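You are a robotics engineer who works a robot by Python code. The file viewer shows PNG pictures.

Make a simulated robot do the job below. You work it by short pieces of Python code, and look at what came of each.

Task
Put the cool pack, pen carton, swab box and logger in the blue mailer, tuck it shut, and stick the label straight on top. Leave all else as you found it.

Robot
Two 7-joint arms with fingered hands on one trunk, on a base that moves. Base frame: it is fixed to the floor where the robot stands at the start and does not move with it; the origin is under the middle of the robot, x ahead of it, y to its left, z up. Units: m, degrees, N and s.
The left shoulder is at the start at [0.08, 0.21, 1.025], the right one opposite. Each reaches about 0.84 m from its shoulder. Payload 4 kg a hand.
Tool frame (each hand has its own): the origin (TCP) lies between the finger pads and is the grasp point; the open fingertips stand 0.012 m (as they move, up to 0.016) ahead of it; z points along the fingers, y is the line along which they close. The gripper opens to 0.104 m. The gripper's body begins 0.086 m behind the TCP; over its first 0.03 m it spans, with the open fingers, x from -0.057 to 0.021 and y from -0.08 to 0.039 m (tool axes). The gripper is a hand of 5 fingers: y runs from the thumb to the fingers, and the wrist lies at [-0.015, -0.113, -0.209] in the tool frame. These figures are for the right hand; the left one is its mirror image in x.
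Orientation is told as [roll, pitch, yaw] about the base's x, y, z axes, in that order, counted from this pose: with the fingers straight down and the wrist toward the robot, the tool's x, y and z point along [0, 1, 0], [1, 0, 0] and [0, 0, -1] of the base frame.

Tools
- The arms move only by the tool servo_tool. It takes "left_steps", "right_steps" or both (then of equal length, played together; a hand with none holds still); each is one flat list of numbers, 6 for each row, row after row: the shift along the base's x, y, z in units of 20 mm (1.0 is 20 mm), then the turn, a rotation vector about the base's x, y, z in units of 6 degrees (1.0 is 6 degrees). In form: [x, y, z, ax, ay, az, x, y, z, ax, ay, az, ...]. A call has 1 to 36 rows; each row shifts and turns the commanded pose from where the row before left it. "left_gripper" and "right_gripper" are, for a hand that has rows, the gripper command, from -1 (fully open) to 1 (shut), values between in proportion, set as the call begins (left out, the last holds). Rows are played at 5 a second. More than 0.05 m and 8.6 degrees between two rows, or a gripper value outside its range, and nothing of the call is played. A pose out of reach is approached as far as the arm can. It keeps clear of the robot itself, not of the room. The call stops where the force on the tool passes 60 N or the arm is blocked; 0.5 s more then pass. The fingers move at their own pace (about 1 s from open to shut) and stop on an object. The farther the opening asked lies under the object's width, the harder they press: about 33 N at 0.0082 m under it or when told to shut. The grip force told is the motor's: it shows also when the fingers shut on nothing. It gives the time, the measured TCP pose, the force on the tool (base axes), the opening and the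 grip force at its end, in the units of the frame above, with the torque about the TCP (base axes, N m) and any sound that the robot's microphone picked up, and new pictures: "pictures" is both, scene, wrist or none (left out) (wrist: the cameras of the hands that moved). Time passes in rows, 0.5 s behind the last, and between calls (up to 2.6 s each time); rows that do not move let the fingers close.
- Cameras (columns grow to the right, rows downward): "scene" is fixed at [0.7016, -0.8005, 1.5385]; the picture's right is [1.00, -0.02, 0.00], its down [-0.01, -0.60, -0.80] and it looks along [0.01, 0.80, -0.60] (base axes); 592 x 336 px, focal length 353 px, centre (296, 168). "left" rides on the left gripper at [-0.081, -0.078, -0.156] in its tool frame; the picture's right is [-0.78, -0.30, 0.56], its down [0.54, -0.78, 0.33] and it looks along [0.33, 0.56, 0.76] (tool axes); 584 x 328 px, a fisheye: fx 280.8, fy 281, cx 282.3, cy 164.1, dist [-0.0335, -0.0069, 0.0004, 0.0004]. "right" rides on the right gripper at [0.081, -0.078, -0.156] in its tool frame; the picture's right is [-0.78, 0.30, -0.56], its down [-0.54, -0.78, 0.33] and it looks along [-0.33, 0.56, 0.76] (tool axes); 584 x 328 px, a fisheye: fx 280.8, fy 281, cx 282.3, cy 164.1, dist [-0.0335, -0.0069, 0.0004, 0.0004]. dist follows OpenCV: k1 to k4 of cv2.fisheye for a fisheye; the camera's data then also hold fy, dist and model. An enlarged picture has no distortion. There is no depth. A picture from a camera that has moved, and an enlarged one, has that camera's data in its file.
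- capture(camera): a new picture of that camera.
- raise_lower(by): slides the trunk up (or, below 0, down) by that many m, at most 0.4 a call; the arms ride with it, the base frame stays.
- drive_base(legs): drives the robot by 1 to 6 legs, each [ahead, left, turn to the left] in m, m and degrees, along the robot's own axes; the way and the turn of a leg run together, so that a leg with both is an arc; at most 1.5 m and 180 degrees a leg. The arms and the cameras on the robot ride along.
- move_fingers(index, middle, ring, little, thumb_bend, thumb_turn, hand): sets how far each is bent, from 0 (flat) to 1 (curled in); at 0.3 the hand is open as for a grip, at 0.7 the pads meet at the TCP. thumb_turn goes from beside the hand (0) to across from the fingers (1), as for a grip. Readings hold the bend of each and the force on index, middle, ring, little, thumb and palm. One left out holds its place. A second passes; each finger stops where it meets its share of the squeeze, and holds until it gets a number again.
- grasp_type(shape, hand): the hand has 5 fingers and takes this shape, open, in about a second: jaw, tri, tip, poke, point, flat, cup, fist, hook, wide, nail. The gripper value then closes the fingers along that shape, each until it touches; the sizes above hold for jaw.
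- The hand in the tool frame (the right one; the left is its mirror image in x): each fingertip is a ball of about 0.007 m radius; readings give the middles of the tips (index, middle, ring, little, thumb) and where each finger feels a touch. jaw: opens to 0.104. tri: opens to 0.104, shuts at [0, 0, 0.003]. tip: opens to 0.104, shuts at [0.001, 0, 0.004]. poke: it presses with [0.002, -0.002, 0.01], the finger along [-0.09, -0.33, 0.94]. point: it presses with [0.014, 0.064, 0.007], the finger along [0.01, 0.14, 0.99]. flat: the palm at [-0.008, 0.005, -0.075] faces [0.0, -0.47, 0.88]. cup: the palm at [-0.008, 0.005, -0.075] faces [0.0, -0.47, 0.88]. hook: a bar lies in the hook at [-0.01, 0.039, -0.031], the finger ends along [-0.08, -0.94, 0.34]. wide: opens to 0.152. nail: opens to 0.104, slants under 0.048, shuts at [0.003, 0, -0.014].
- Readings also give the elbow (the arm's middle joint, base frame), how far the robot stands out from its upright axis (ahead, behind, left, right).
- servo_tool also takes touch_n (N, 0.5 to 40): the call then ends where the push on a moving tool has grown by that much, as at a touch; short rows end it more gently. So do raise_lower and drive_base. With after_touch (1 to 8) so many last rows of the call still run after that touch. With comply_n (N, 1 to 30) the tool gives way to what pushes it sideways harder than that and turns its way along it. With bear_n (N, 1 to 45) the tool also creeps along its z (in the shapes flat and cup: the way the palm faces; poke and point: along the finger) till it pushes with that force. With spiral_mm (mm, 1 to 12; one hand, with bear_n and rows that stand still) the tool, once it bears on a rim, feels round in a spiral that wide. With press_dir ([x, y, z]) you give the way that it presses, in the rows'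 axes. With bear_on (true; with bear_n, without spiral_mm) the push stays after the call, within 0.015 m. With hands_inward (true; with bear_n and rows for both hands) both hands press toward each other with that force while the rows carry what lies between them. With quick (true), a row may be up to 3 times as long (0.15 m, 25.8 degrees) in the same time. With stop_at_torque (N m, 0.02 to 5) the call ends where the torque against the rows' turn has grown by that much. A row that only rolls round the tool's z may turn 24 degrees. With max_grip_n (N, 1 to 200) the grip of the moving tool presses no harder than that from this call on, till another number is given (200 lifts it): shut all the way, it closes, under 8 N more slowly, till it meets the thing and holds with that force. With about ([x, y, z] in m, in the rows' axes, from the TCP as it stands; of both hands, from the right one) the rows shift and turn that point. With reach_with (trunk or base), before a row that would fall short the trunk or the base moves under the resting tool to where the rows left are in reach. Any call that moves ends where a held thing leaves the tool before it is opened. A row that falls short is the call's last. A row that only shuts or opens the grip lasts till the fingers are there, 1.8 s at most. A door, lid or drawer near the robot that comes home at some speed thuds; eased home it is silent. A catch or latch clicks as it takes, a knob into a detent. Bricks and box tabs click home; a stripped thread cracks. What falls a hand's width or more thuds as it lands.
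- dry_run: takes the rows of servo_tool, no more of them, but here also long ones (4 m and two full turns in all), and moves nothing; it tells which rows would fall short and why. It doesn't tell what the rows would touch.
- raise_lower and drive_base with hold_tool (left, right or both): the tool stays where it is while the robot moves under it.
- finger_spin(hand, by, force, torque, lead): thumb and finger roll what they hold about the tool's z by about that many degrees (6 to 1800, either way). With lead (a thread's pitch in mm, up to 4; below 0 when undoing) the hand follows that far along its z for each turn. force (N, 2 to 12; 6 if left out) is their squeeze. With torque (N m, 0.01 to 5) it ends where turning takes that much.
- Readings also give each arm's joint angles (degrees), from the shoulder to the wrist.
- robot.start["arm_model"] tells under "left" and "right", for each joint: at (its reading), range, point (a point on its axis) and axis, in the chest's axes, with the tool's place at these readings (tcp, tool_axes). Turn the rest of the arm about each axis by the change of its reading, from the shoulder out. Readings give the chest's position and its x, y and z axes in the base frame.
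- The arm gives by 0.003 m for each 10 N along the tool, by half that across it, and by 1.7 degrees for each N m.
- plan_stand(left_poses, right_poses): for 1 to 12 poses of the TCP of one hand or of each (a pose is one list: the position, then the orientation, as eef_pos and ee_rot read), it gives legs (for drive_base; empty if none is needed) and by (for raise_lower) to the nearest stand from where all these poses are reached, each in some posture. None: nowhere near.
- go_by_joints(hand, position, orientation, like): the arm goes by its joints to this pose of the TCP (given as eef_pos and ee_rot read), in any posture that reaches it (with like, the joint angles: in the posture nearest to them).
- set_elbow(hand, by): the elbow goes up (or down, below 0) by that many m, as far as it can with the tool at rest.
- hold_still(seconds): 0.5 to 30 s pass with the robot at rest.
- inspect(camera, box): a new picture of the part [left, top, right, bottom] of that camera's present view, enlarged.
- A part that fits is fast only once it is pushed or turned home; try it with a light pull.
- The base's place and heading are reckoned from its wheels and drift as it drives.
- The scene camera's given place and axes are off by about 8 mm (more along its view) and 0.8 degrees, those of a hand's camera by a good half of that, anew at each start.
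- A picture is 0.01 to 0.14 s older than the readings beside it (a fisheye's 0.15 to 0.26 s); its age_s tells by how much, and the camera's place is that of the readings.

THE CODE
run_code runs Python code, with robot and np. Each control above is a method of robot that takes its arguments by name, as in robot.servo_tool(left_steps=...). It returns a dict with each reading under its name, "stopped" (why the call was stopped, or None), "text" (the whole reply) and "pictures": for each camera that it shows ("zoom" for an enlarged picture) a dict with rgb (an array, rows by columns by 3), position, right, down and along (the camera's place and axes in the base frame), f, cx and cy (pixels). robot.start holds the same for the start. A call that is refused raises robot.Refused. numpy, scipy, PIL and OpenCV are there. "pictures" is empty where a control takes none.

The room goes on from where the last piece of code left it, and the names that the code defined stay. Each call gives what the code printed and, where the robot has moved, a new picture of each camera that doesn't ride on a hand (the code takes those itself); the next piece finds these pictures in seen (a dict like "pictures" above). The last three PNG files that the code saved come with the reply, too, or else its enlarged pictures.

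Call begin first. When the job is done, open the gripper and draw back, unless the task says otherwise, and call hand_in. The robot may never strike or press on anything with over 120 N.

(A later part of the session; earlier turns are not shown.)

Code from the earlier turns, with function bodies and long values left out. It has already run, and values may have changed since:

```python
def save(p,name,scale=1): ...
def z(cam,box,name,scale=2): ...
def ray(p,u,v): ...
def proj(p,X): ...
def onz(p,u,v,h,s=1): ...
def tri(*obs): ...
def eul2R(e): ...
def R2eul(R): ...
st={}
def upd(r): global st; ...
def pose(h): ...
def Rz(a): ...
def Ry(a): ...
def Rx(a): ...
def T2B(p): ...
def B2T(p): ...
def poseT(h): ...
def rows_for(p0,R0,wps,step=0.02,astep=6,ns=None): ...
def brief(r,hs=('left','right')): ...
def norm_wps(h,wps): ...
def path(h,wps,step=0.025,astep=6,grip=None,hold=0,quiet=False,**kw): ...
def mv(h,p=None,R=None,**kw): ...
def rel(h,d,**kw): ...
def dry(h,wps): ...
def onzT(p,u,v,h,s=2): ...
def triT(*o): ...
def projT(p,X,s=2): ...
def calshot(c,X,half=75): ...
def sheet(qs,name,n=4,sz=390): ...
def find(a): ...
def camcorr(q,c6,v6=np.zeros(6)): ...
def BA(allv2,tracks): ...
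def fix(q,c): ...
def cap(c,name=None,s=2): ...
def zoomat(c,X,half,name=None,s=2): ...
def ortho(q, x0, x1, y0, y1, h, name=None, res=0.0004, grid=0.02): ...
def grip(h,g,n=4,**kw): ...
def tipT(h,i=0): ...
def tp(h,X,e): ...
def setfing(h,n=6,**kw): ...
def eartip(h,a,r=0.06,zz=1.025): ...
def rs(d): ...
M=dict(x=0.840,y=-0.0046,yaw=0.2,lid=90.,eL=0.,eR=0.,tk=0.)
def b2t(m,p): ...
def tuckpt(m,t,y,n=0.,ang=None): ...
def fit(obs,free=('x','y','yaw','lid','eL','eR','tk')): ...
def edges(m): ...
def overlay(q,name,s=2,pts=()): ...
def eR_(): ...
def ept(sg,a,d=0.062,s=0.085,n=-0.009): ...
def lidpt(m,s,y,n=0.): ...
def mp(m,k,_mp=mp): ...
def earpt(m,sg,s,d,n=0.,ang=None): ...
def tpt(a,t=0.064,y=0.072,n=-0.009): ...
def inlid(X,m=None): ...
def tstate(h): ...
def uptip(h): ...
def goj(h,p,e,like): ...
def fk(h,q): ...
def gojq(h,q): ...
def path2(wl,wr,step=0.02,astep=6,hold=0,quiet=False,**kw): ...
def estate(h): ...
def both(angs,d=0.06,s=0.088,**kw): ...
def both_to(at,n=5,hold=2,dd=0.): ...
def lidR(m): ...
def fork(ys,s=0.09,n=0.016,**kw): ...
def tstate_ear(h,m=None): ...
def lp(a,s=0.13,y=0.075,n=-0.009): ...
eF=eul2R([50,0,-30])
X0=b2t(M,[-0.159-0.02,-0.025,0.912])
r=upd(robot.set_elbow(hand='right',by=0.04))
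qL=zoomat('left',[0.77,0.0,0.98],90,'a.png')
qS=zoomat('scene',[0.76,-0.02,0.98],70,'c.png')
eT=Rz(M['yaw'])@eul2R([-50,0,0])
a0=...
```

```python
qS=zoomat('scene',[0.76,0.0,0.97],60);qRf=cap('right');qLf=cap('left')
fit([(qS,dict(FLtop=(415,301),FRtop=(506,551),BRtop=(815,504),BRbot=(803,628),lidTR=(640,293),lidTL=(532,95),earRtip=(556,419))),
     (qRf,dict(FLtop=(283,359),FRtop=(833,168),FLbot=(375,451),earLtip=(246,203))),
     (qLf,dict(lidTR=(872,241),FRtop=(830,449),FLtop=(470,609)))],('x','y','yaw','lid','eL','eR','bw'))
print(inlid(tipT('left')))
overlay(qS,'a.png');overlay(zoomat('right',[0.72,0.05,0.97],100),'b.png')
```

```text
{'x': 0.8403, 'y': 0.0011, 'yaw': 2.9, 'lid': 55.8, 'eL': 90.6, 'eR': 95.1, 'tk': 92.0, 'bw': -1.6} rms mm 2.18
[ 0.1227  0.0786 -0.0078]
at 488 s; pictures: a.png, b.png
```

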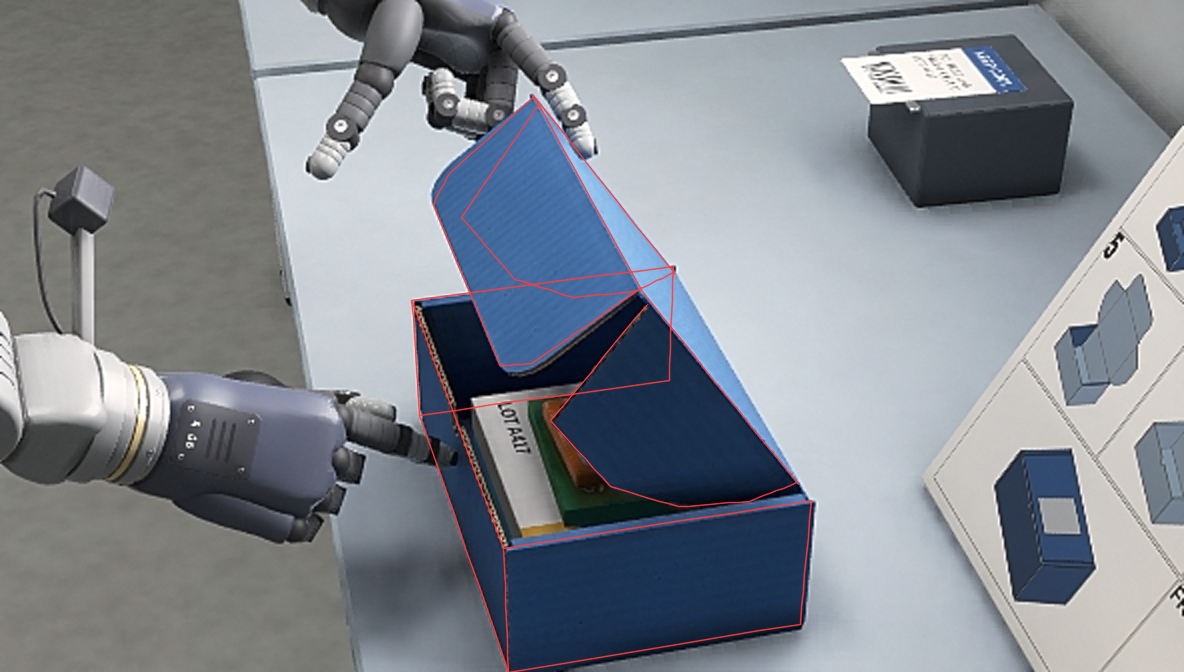

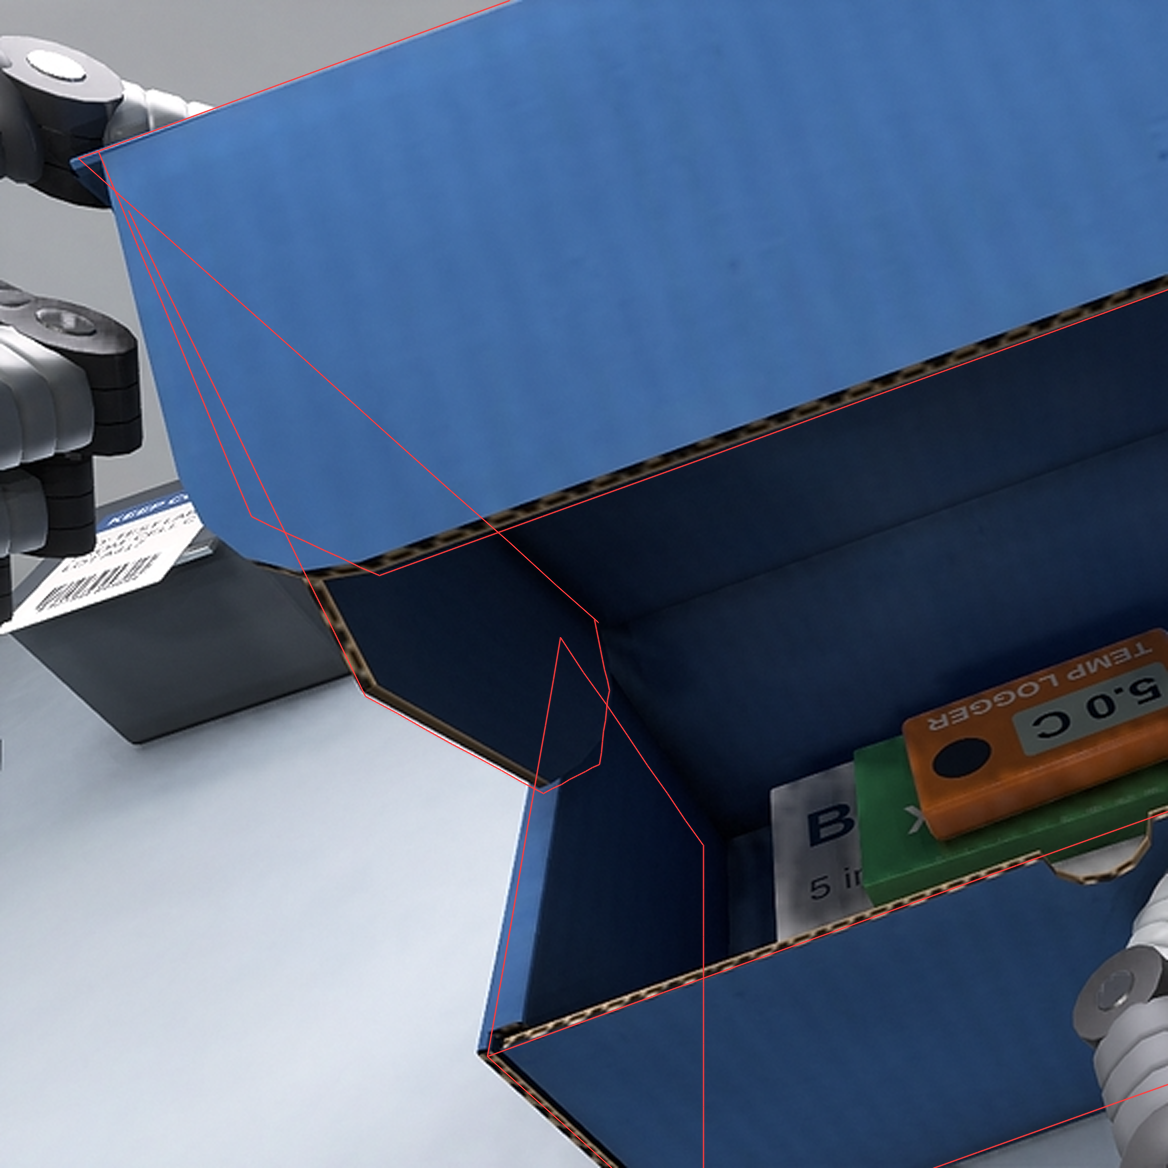

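```python
eT=Rz(M['yaw'])@eul2R([-45,0,0]);uptip('left')
a0=55
for a in [47,38]:
    path('left',[tp('left',lp(x,s=0.123,y=0.076,n=-0.008),eT) for x in np.linspace(a0,a,6)[1:]],hold=2);a0=a;print(st['right_finger forces'])
M['lid']=38.5
qS=zoomat('scene',[0.76,0.0,0.95],50);qRf=cap('right');qLf=cap('left')
overlay(qS,'a.png');overlay(qRf,'b.png');overlay(qLf,'c.png')
```

```text
L pT [0.6929 0.0794 1.0198] eT [-45.   -0.2   3.4] F [2.5 1.5 1.2] Tq [-0.   -0.08  0.11] w 0.1289 gf 1.3 ff [2.0, 0.1, 0.0, 0.1, 0.0, 0.0]
  >> left joints allow a turn about the tool's z of: [130.0, -140.0]
[0.0, 0.0, 0.0, 0.0, 0.1, 0.0]
L pT [0.6752 0.0789 1.0074] eT [-45.1   0.3   2.8] F [1.4 0.5 1. ] Tq [ 0.01 -0.05  0.01] w 0.1293 gf 1.1 ff [1.7, 0.1, 0.0, 0.0, 0.0, 0.0]
  >> left joints allow a turn about the tool's z of: [130.0, -150.0]
[2.4, 0.0, 0.0, 0.1, 0.0, 0.1]
at 492 s; pictures: scene, a.png, b.png, c.png
```

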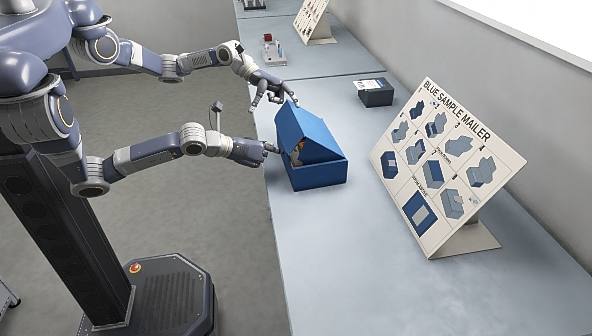

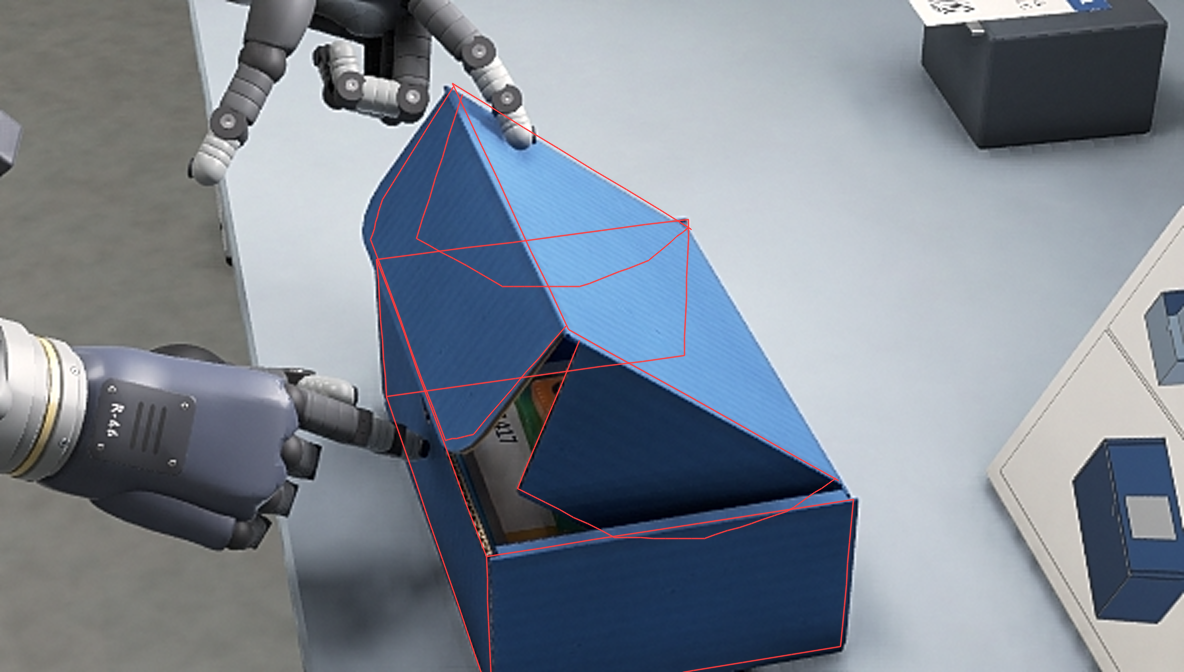

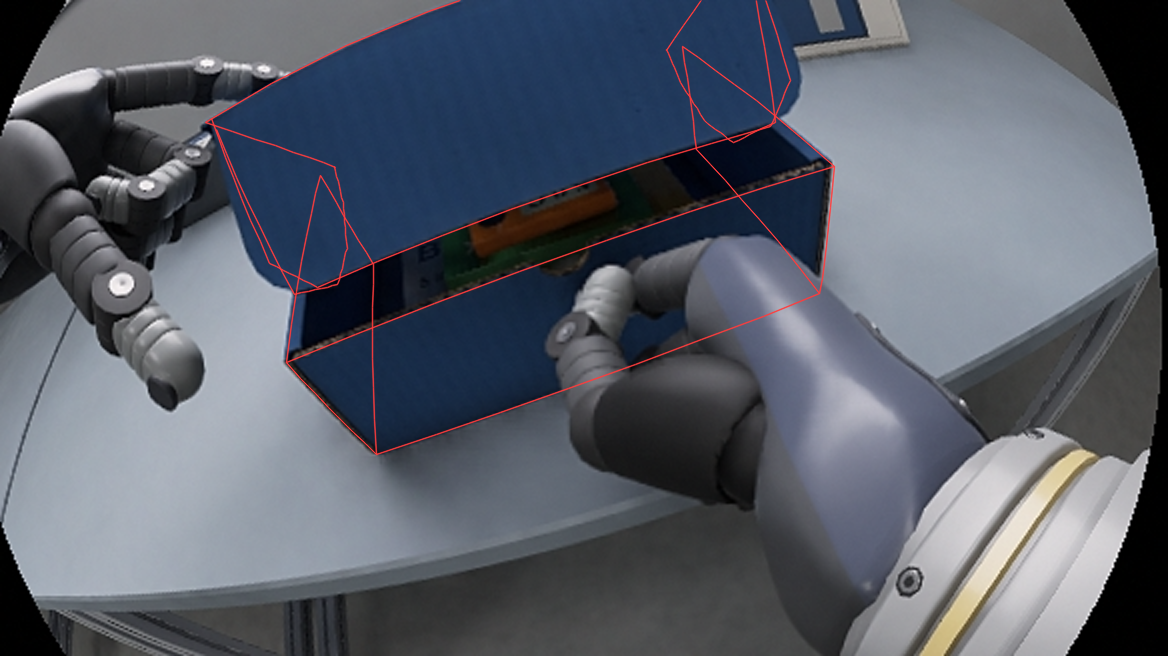

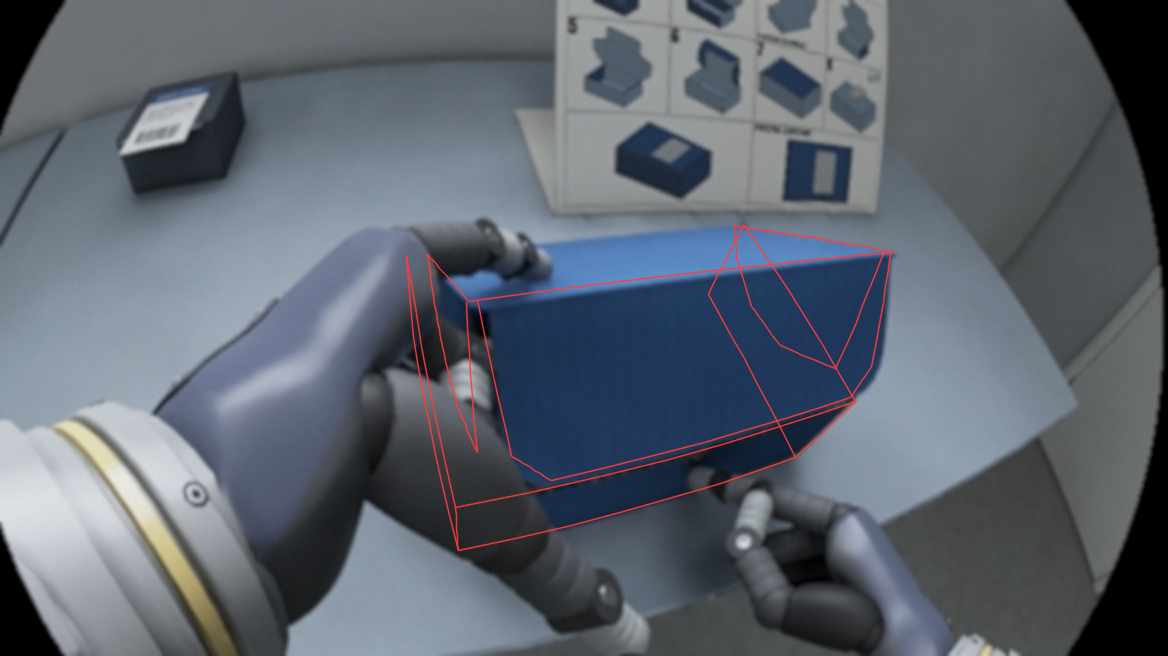

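```python
uptip('right')
def tk(lid,a,t=0.05,y=0.005,n=-0.009):
    m=dict(M);m['lid']=lid;return tuckpt(m,t,y,n,ang=a)
X=tipT('right');print(X,tk(38.5,80),tk(38.5,112))
path('right',[tp('right',X+[-0.018,0,0],eF),tp('right',tk(38.5,78),eF)],step=0.01,hold=1)
path('right',[tp('right',tk(38.5,a),eF) for a in np.linspace(78,114,10)[1:]],hold=2);brief(None,['left']);print(np.round(tstate('right'),3),st['right_joint angles'])
M['tk']=tstate('right')[0]
qS=zoomat('scene',[0.74,0.0,0.95],45);qRf=cap('right');qLf=cap('left')
overlay(qS,'a.png');overlay(qRf,'b.png');overlay(qLf,'c.png')
```

```text
[ 0.6726 -0.0174  0.915 ] [ 0.6759 -0.0023  1.0045] [ 0.6964 -0.0013  0.9855]
R pT [0.6198 0.0221 1.0015] eT [ 50.1   0.6 -30.6] F [-4.5 -3.5 -2.9] Tq [ 0.08  0.19 -0.3 ] w 0.0348 gf 2.8 ff [5.6, 0.0, 0.0, 0.1, 0.0, 0.0]
  >> right joints allow a turn about the tool's z of: [50.0, -60.0]
R pT [0.6451 0.025  0.9804] eT [ 49.7  -0.1 -29.8] F [-1.7 -1.4 -2.9] Tq [ 0.07  0.12 -0.17] w 0.0346 gf 1.9 ff [3.8, 0.0, 0.0, 0.1, 0.0, 0.0]
  >> right joints allow a turn about the tool's z of: [50.0, -40.0]
L pT [0.6773 0.079  1.0089] eT [-45.1  -0.2   2.8] F [3.3 1.7 3.9] Tq [-0.01 -0.2   0.1 ] w 0.1448 gf 2.6 ff [5.0, 0.0, 0.0, 0.1, 0.0, 0.0]
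[116.417   0.052   0.003] [98.6, -42.0, -105.7, 104.5, -20.7, -56.3, 37.8]
at 497 s; pictures: scene, a.png, b.png, c.png
```

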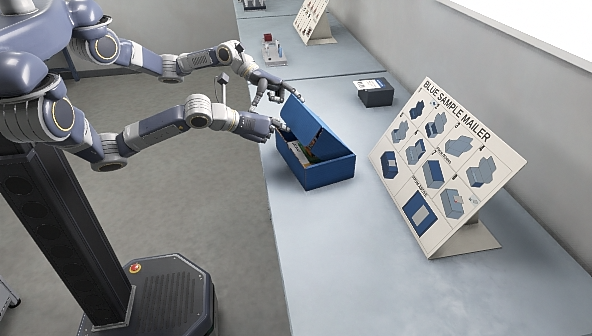

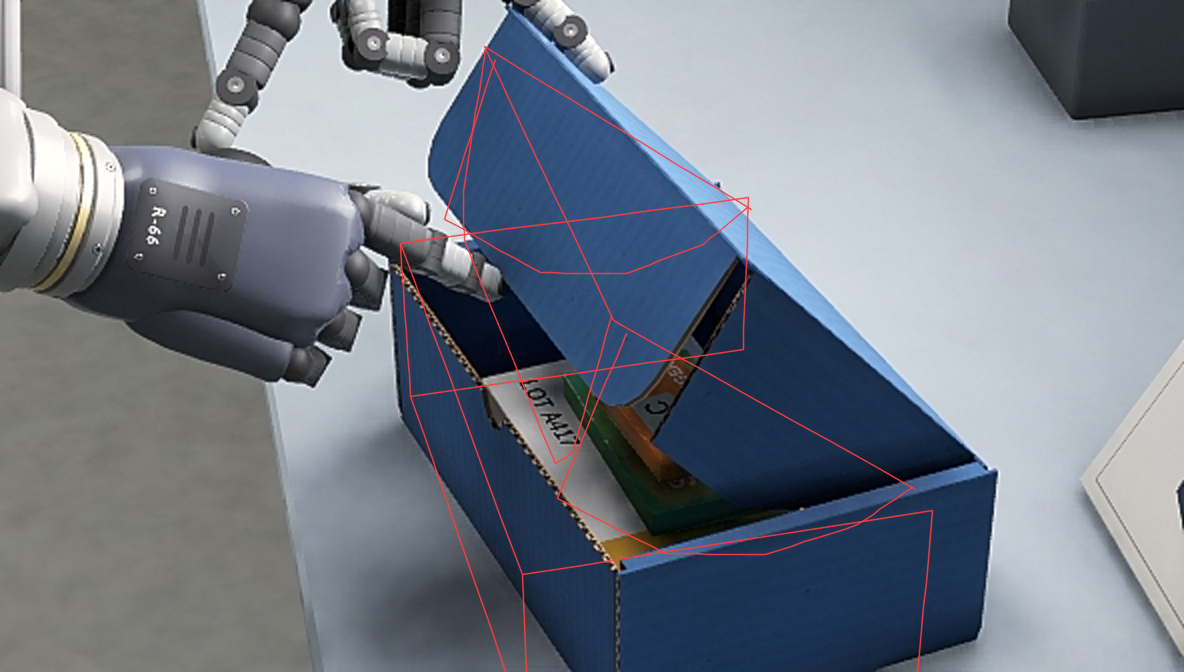

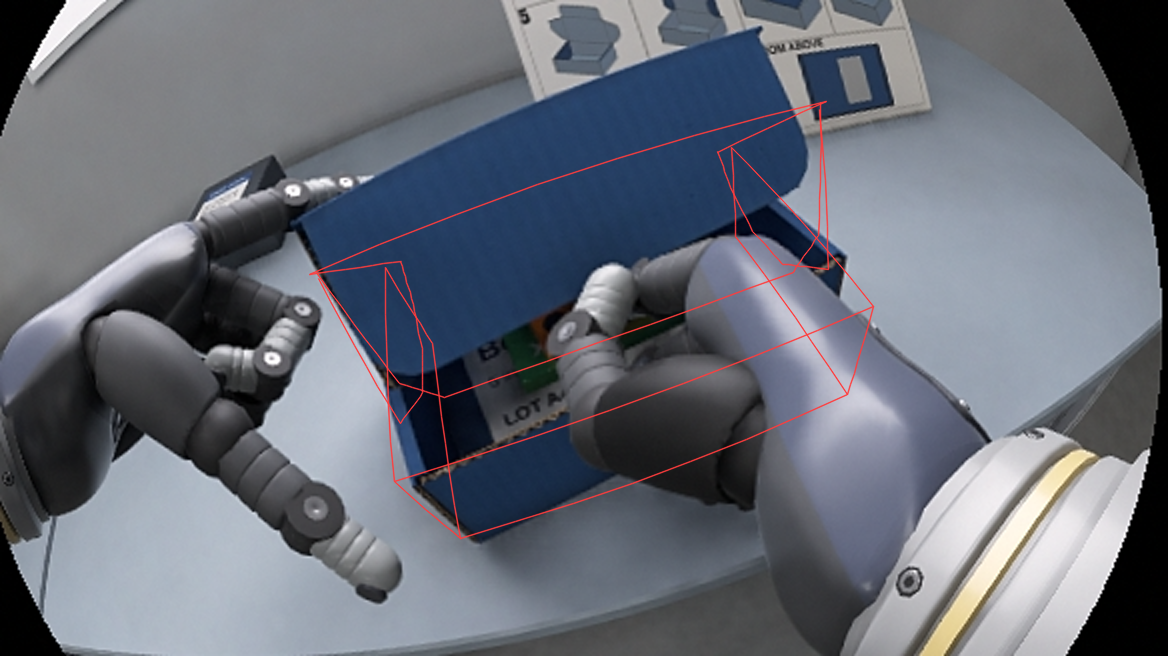

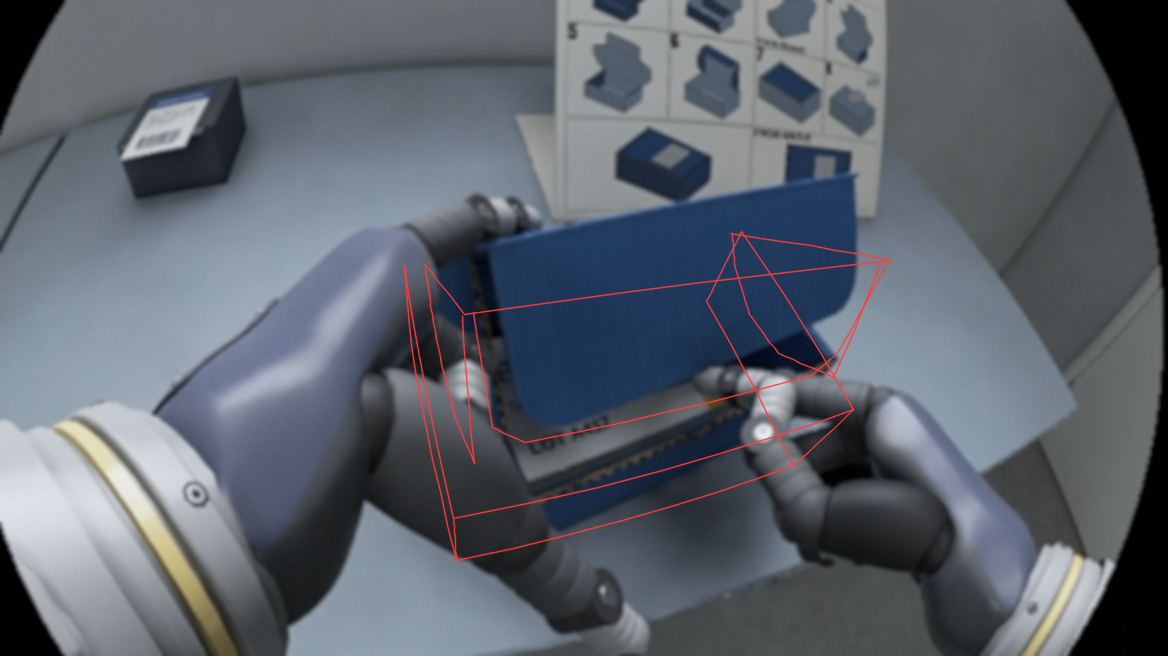

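```python
X=tipT('right')
path('right',[tp('right',X+[-0.06,-0.01,-0.005],eF)],step=0.005,hold=2);brief(None,['left']);print(st['left_fingertips'][0],st['left_bend'])
qS=zoomat('scene',[0.76,0.0,0.95],50,'a.png');qRf=cap('right','b.png');qLf=cap('left','c.png')
```

```text
R pT [0.5844 0.0114 0.9744] eT [ 50.3  -0.3 -29.7] F [-0.4  0.4 -0.8] Tq [-0.06  0.02 -0.01] w 0.0342 gf 0.0 ff [0.0, 0.0, 0.0, 0.1, 0.0, 0.0]
  >> right joints allow a turn about the tool's z of: [70.0, -210.0]
L pT [0.6753 0.0787 1.0069] eT [-45.    0.2   2.6] F [ 0.7 -0.4  0.9] Tq [ 0.03 -0.03  0.02] w 0.1358 gf 0.8 ff [1.3, 0.0, 0.0, 0.0, 0.1, 0.1]
[-0.0163, 0.0714, -0.0057] [0.22, 1.0, 1.0, 1.0, 0.01, 0.95]
at 501 s; pictures: scene, a.png, b.png, c.png
```

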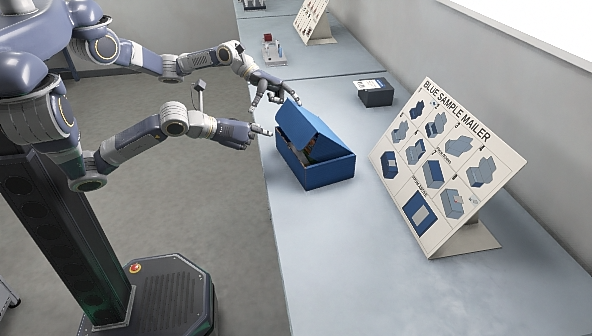

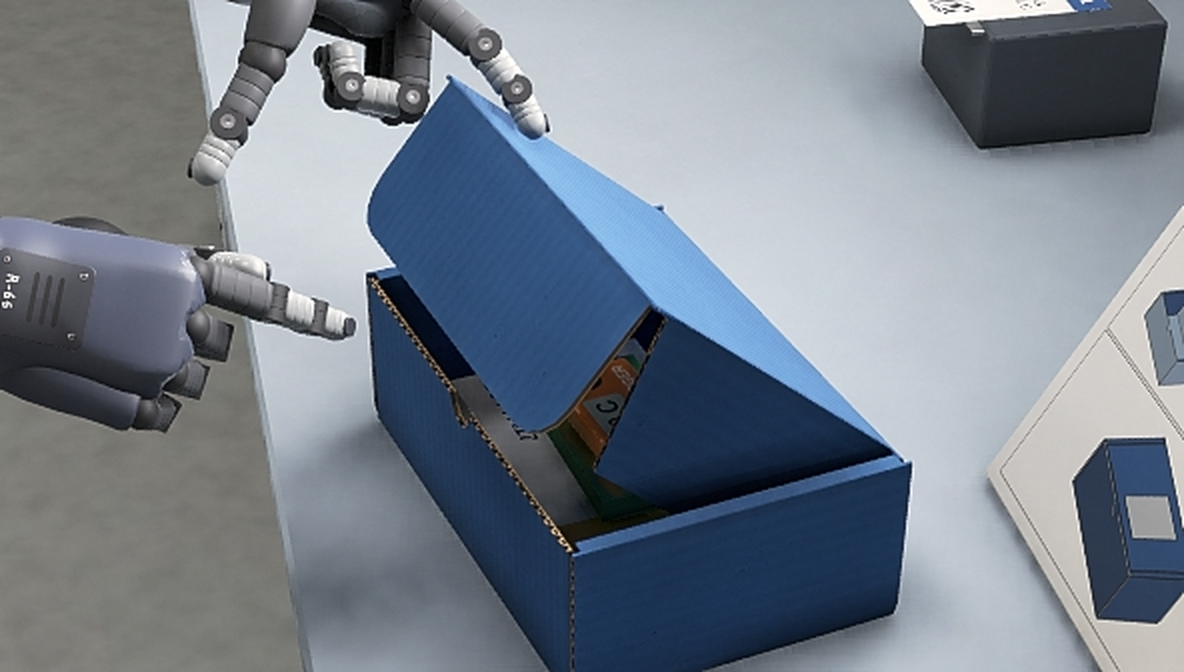

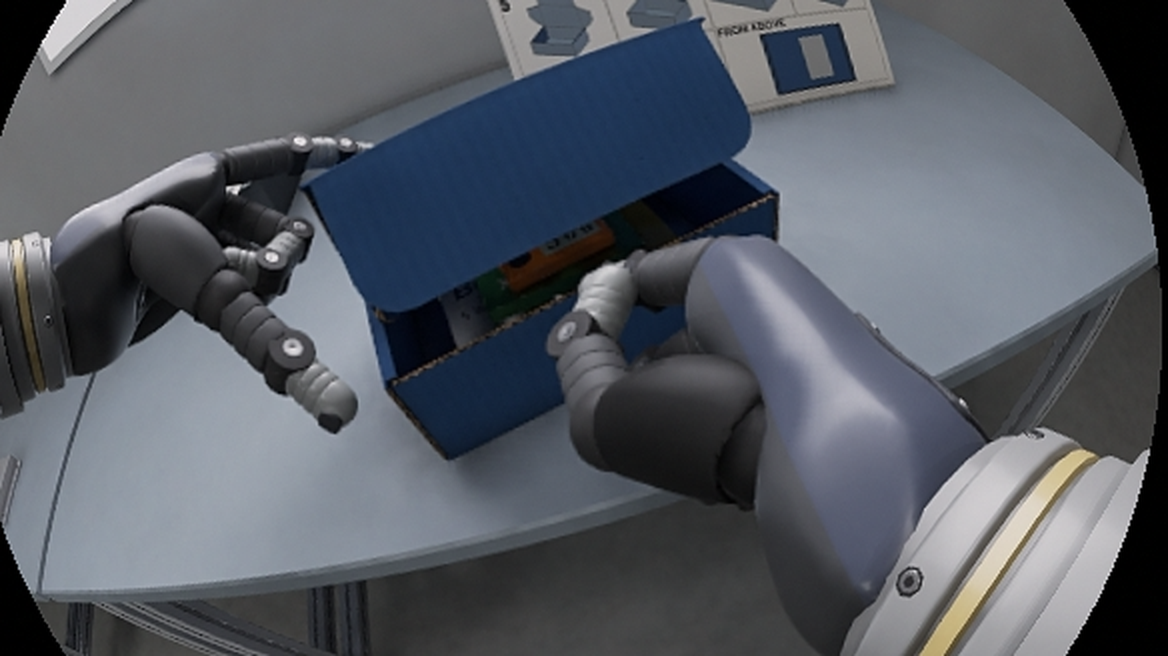

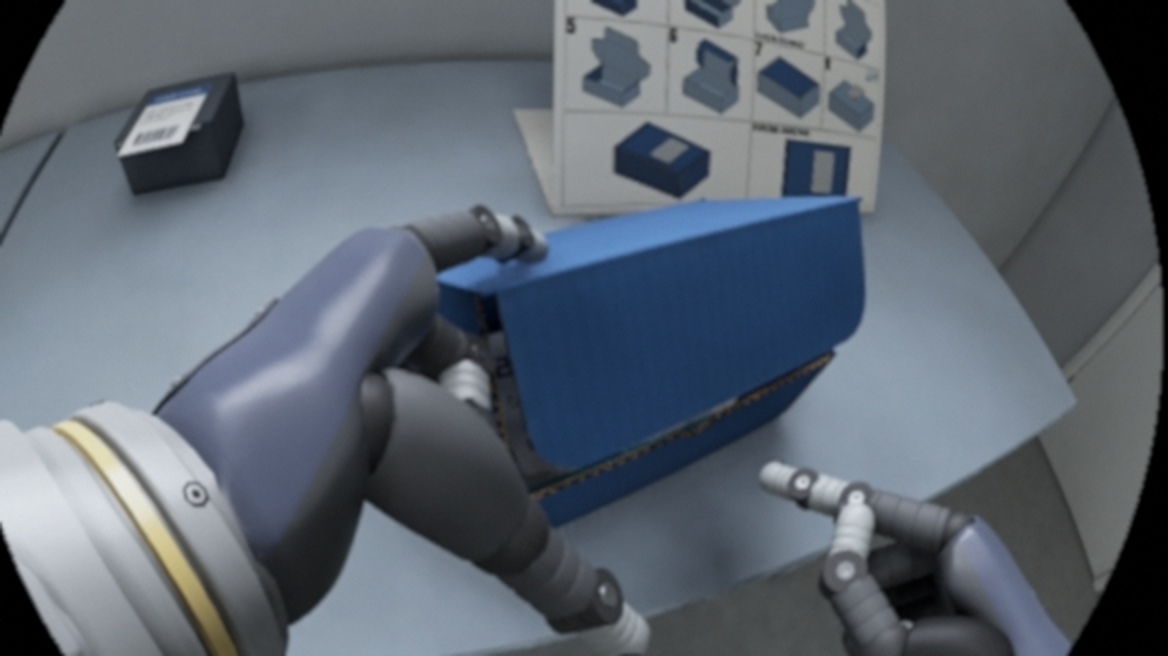

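```python
M['tk']=92;M['lid']=42;M['yaw']=13
fit([(qS,dict(FLtop=(367,274),FRtop=(573,557),BRtop=(913,463),BRbot=(895,612),FLbot=(376,418),BLtop=(663,205),lidTR=(654,306),lidTL=(448,75),earRtip=(595,467),tkR=(528,425))),
     (qRf,dict(FLtop=(386,385),FRtop=(780,193),FLbot=(449,459),lidTL=(303,187),lidTR=(703,19))),
     (qLf,dict(lidTR=(859,198),FRtop=(835,353)))],('x','y','yaw','lid','eR','bw','tk'))
print(inlid(tipT('left')))
uptip('left');eT=eul2R([-35,0,-18]);X=tipT('left')
path('left',[tp('left',X,eT)],astep=4,hold=1)
eF=eul2R([50,0,-22]);uptip('right')
lid=M['lid']
path('right',[tp('right',tk(lid,92,y=0.04,n=-0.05),eF),tp('right',tk(lid,92,y=0.04,n=-0.016),eF)],step=0.01,hold=1)
qS=zoomat('scene',[0.76,0.0,0.95],50);qRf=cap('right');qLf=cap('left')
overlay(qS,'a.png');overlay(qRf,'b.png');overlay(qLf,'c.png')
```

```text
{'x': 0.852, 'y': 0.0199, 'yaw': 12.8, 'lid': 41.5, 'eL': 90.6, 'eR': 95.8, 'tk': 94.9, 'bw': -3.2} rms mm 1.27
[ 0.1224  0.0765 -0.0069]
L pT [0.6831 0.1073 1.0072] eT [-34.9   0.  -18.2] F [1.8 0.3 1.2] Tq [-0.03 -0.08  0.01] w 0.1302 gf 0.4 ff [1.3, 0.1, 0.0, 0.1, 0.1, 0.1]
  >> left joints allow a turn about the tool's z of: [90.0, -130.0]
R pT [0.6263 0.0422 1.0055] eT [ 49.6  -0.1 -22. ] F [-0.7  0.  -0.8] Tq [-0.01 -0.04 -0.02] w 0.0342 gf 0.0 ff [0.0, 0.1, 0.0, 0.0, 0.1, 0.0]
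  >> right joints allow a turn about the tool's z of: [50.0, -40.0]
at 505 s; pictures: scene, a.png, b.png, c.png
```

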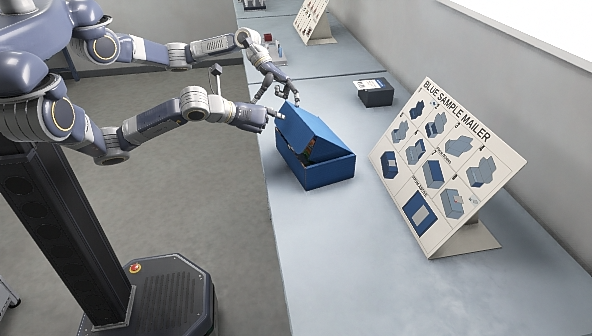

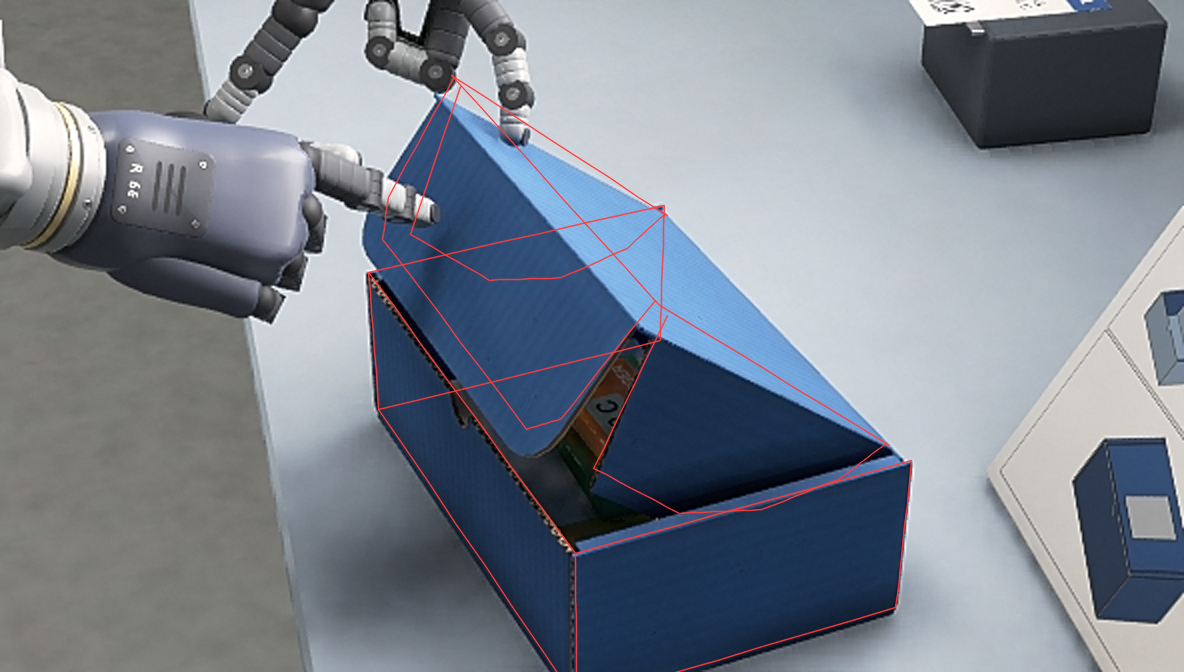

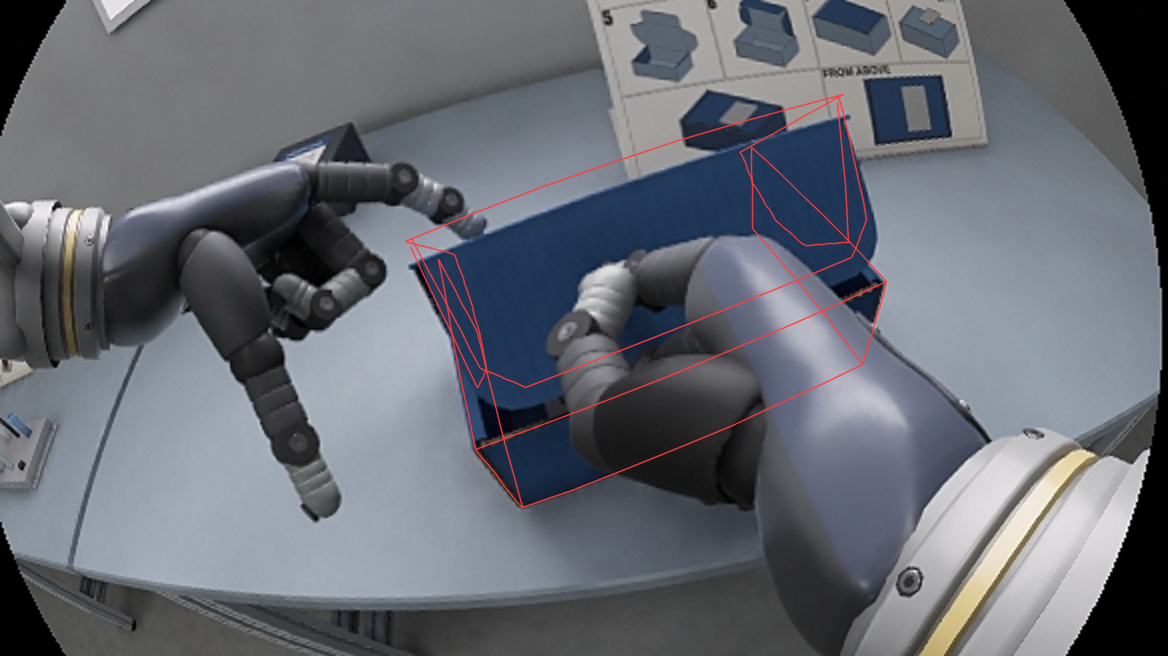

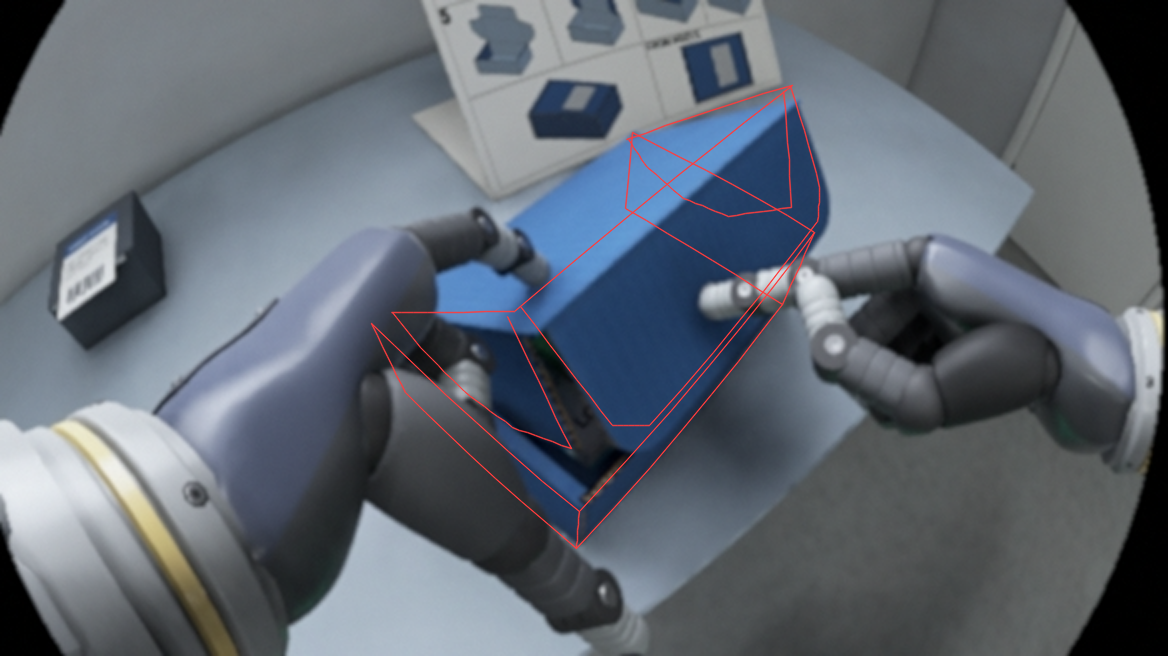

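```python
def lid_from_left():
    s,y,n=inlid(tipT('left'));M['lid']-=np.degrees(np.arctan2(n+0.0075,s));return M['lid'],s,y
print(lid_from_left());lid=M['lid']
path('right',[tp('right',tk(lid,a,y=0.045,t=0.052),eF) for a in np.linspace(84,112,10)],hold=2);brief(None,['left']);print(lid_from_left(),np.round(tstate('right'),3),st['right_joint angles'])
M['tk']=tstate('right')[0]
qS=zoomat('scene',[0.76,0.0,0.95],50);qRf=cap('right');qLf=cap('left')
overlay(qS,'a.png');overlay(qRf,'b.png');overlay(qLf,'c.png')
```

```text
(np.float64(37.664198882610286), np.float64(0.1239380312418781), np.float64(0.08219914172672194))
R pT [0.6369 0.0496 0.9753] eT [ 50.    0.1 -22.2] F [-3.4 -1.6  0.9] Tq [ 0.04 -0.07 -0.17] w 0.0335 gf 1.1 ff [3.7, 0.0, 0.0, 0.0, 0.1, 0.0]
  >> right joints allow a turn about the tool's z of: [50.0, -40.0]
L pT [0.6829 0.1073 1.0077] eT [-35.1  -0.2 -18.1] F [1.6 0.6 1.5] Tq [-0.06 -0.11  0.06] w 0.1274 gf 1.3 ff [2.7, 0.0, 0.0, 0.1, 0.0, 0.0]
(np.float64(38.024718802329744), np.float64(0.12394111535351753), np.float64(0.08187288737319429)) [113.523   0.048   0.047] [99.5, -43.1, -104.5, 102.8, -13.0, -58.1, 28.3]
at 508 s; pictures: scene, a.png, b.png, c.png
```

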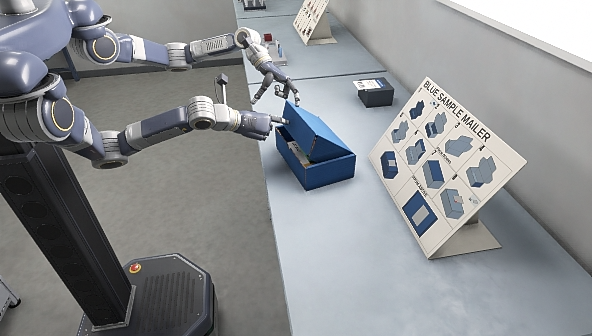

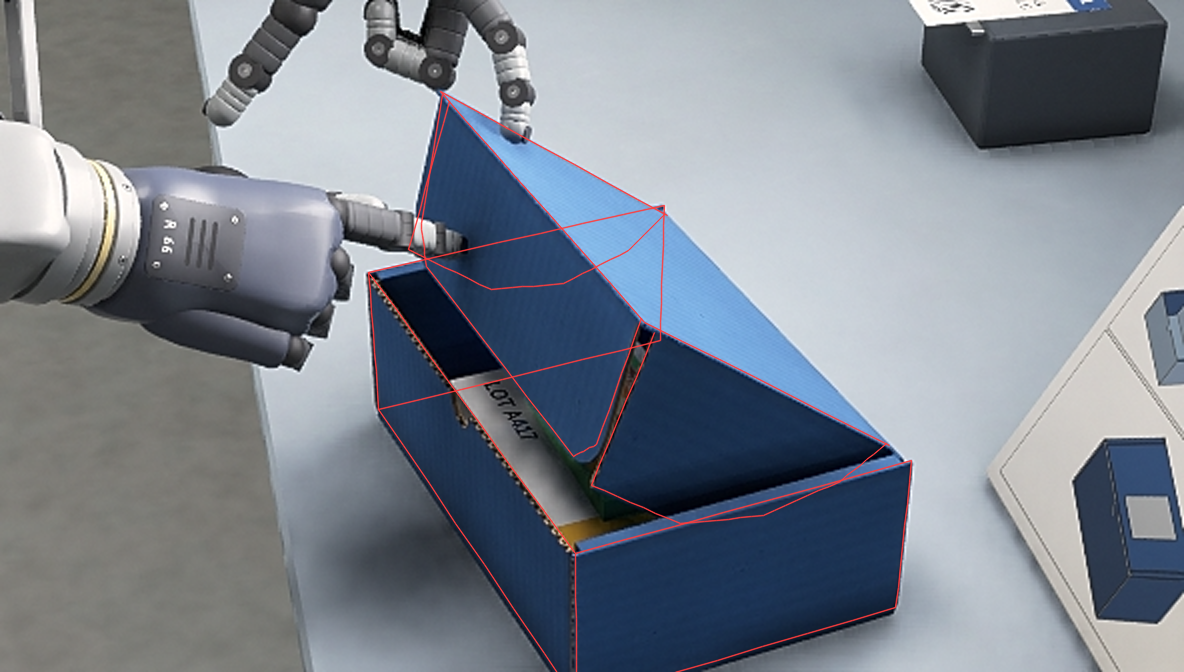

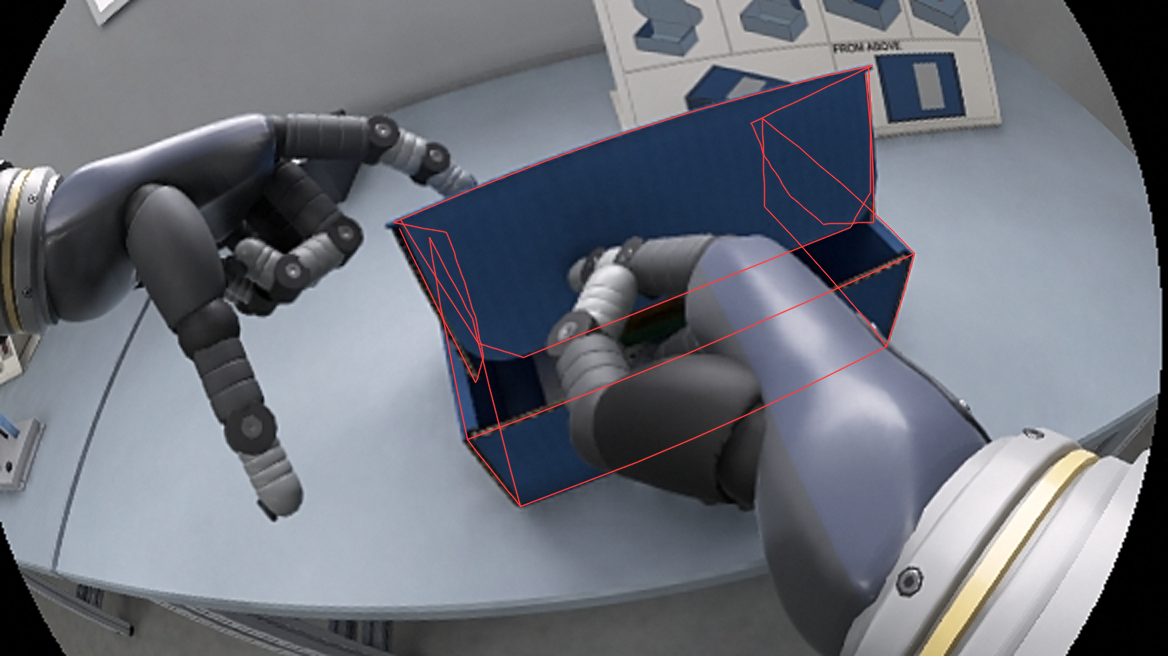

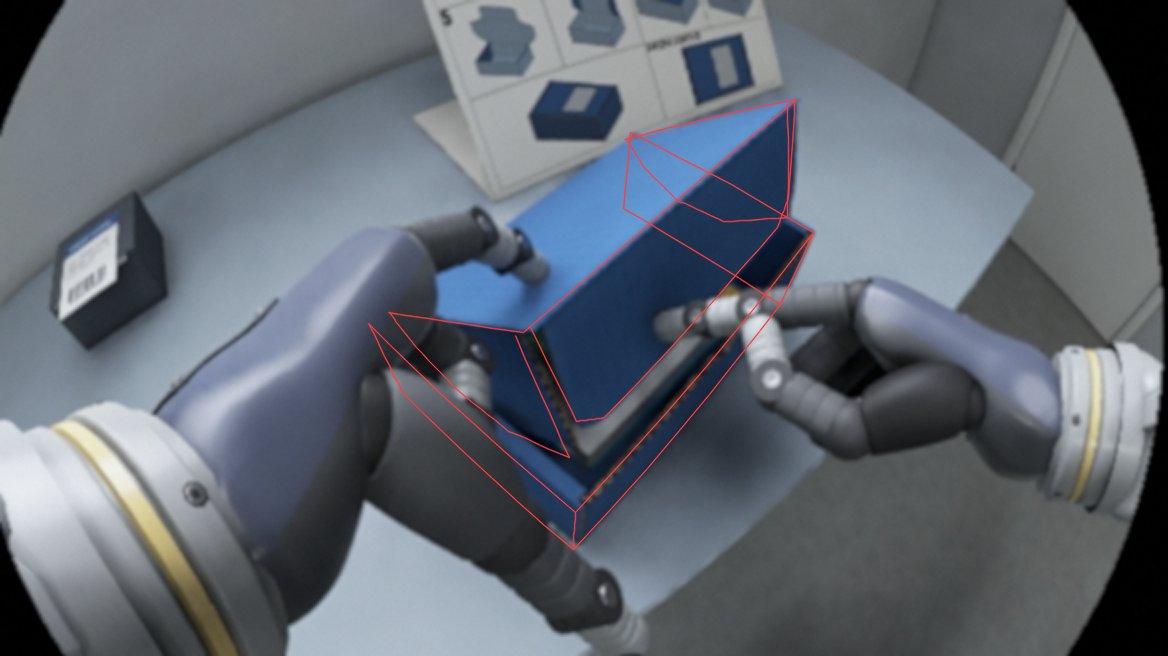

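```python
uptip('left');uptip('right')
lid,s,y=lid_from_left();a,t,yr=tstate('right')
ls=np.linspace(lid,24.5,10)[1:]
path2([tp('left',lp(x,s=s,y=y,n=-0.0075),eT) for x in ls],[tp('right',tk(x,a-1.5*(i+1)/9,t=t,y=yr),eF) for i,x in enumerate(ls)],hold=2)
print(lid_from_left(),np.round(tstate('right'),3),st['right_joint angles'])
M['tk']=tstate('right')[0]
qS=zoomat('scene',[0.76,0.0,0.94],50);qRf=cap('right');qLf=cap('left')
overlay(qS,'a.png');save(qRf,'b.png',2);save(qLf,'c.png',2)
```

```text
L pT [0.6662 0.1031 0.9846] eT [-34.5   0.3 -17.8] F [1.6 0.  2.5] Tq [-0.04 -0.11  0.04] w 0.1285 gf 1.6 ff [2.6, 0.1, 0.0, 0.1, 0.0, 0.0]
R pT [0.6283 0.0465 0.9416] eT [ 50.    0.1 -22.3] F [-3.4 -1.1 -1.4] Tq [ 0.04 -0.03 -0.15] w 0.0325 gf 1.9 ff [3.7, 0.1, 0.1, 0.0, 0.0, 0.0]
  >> left joints allow a turn about the tool's z of: [90.0, -140.0] | right joints allow a turn about the tool's z of: [50.0, -40.0]
(np.float64(25.540558070285847), np.float64(0.1213408121655617), np.float64(0.0826031611931441)) [112.898   0.044   0.047] [95.1, -37.4, -100.5, 101.8, -9.1, -53.3, 30.1]
at 510 s; pictures: scene, a.png, b.png, c.png
```

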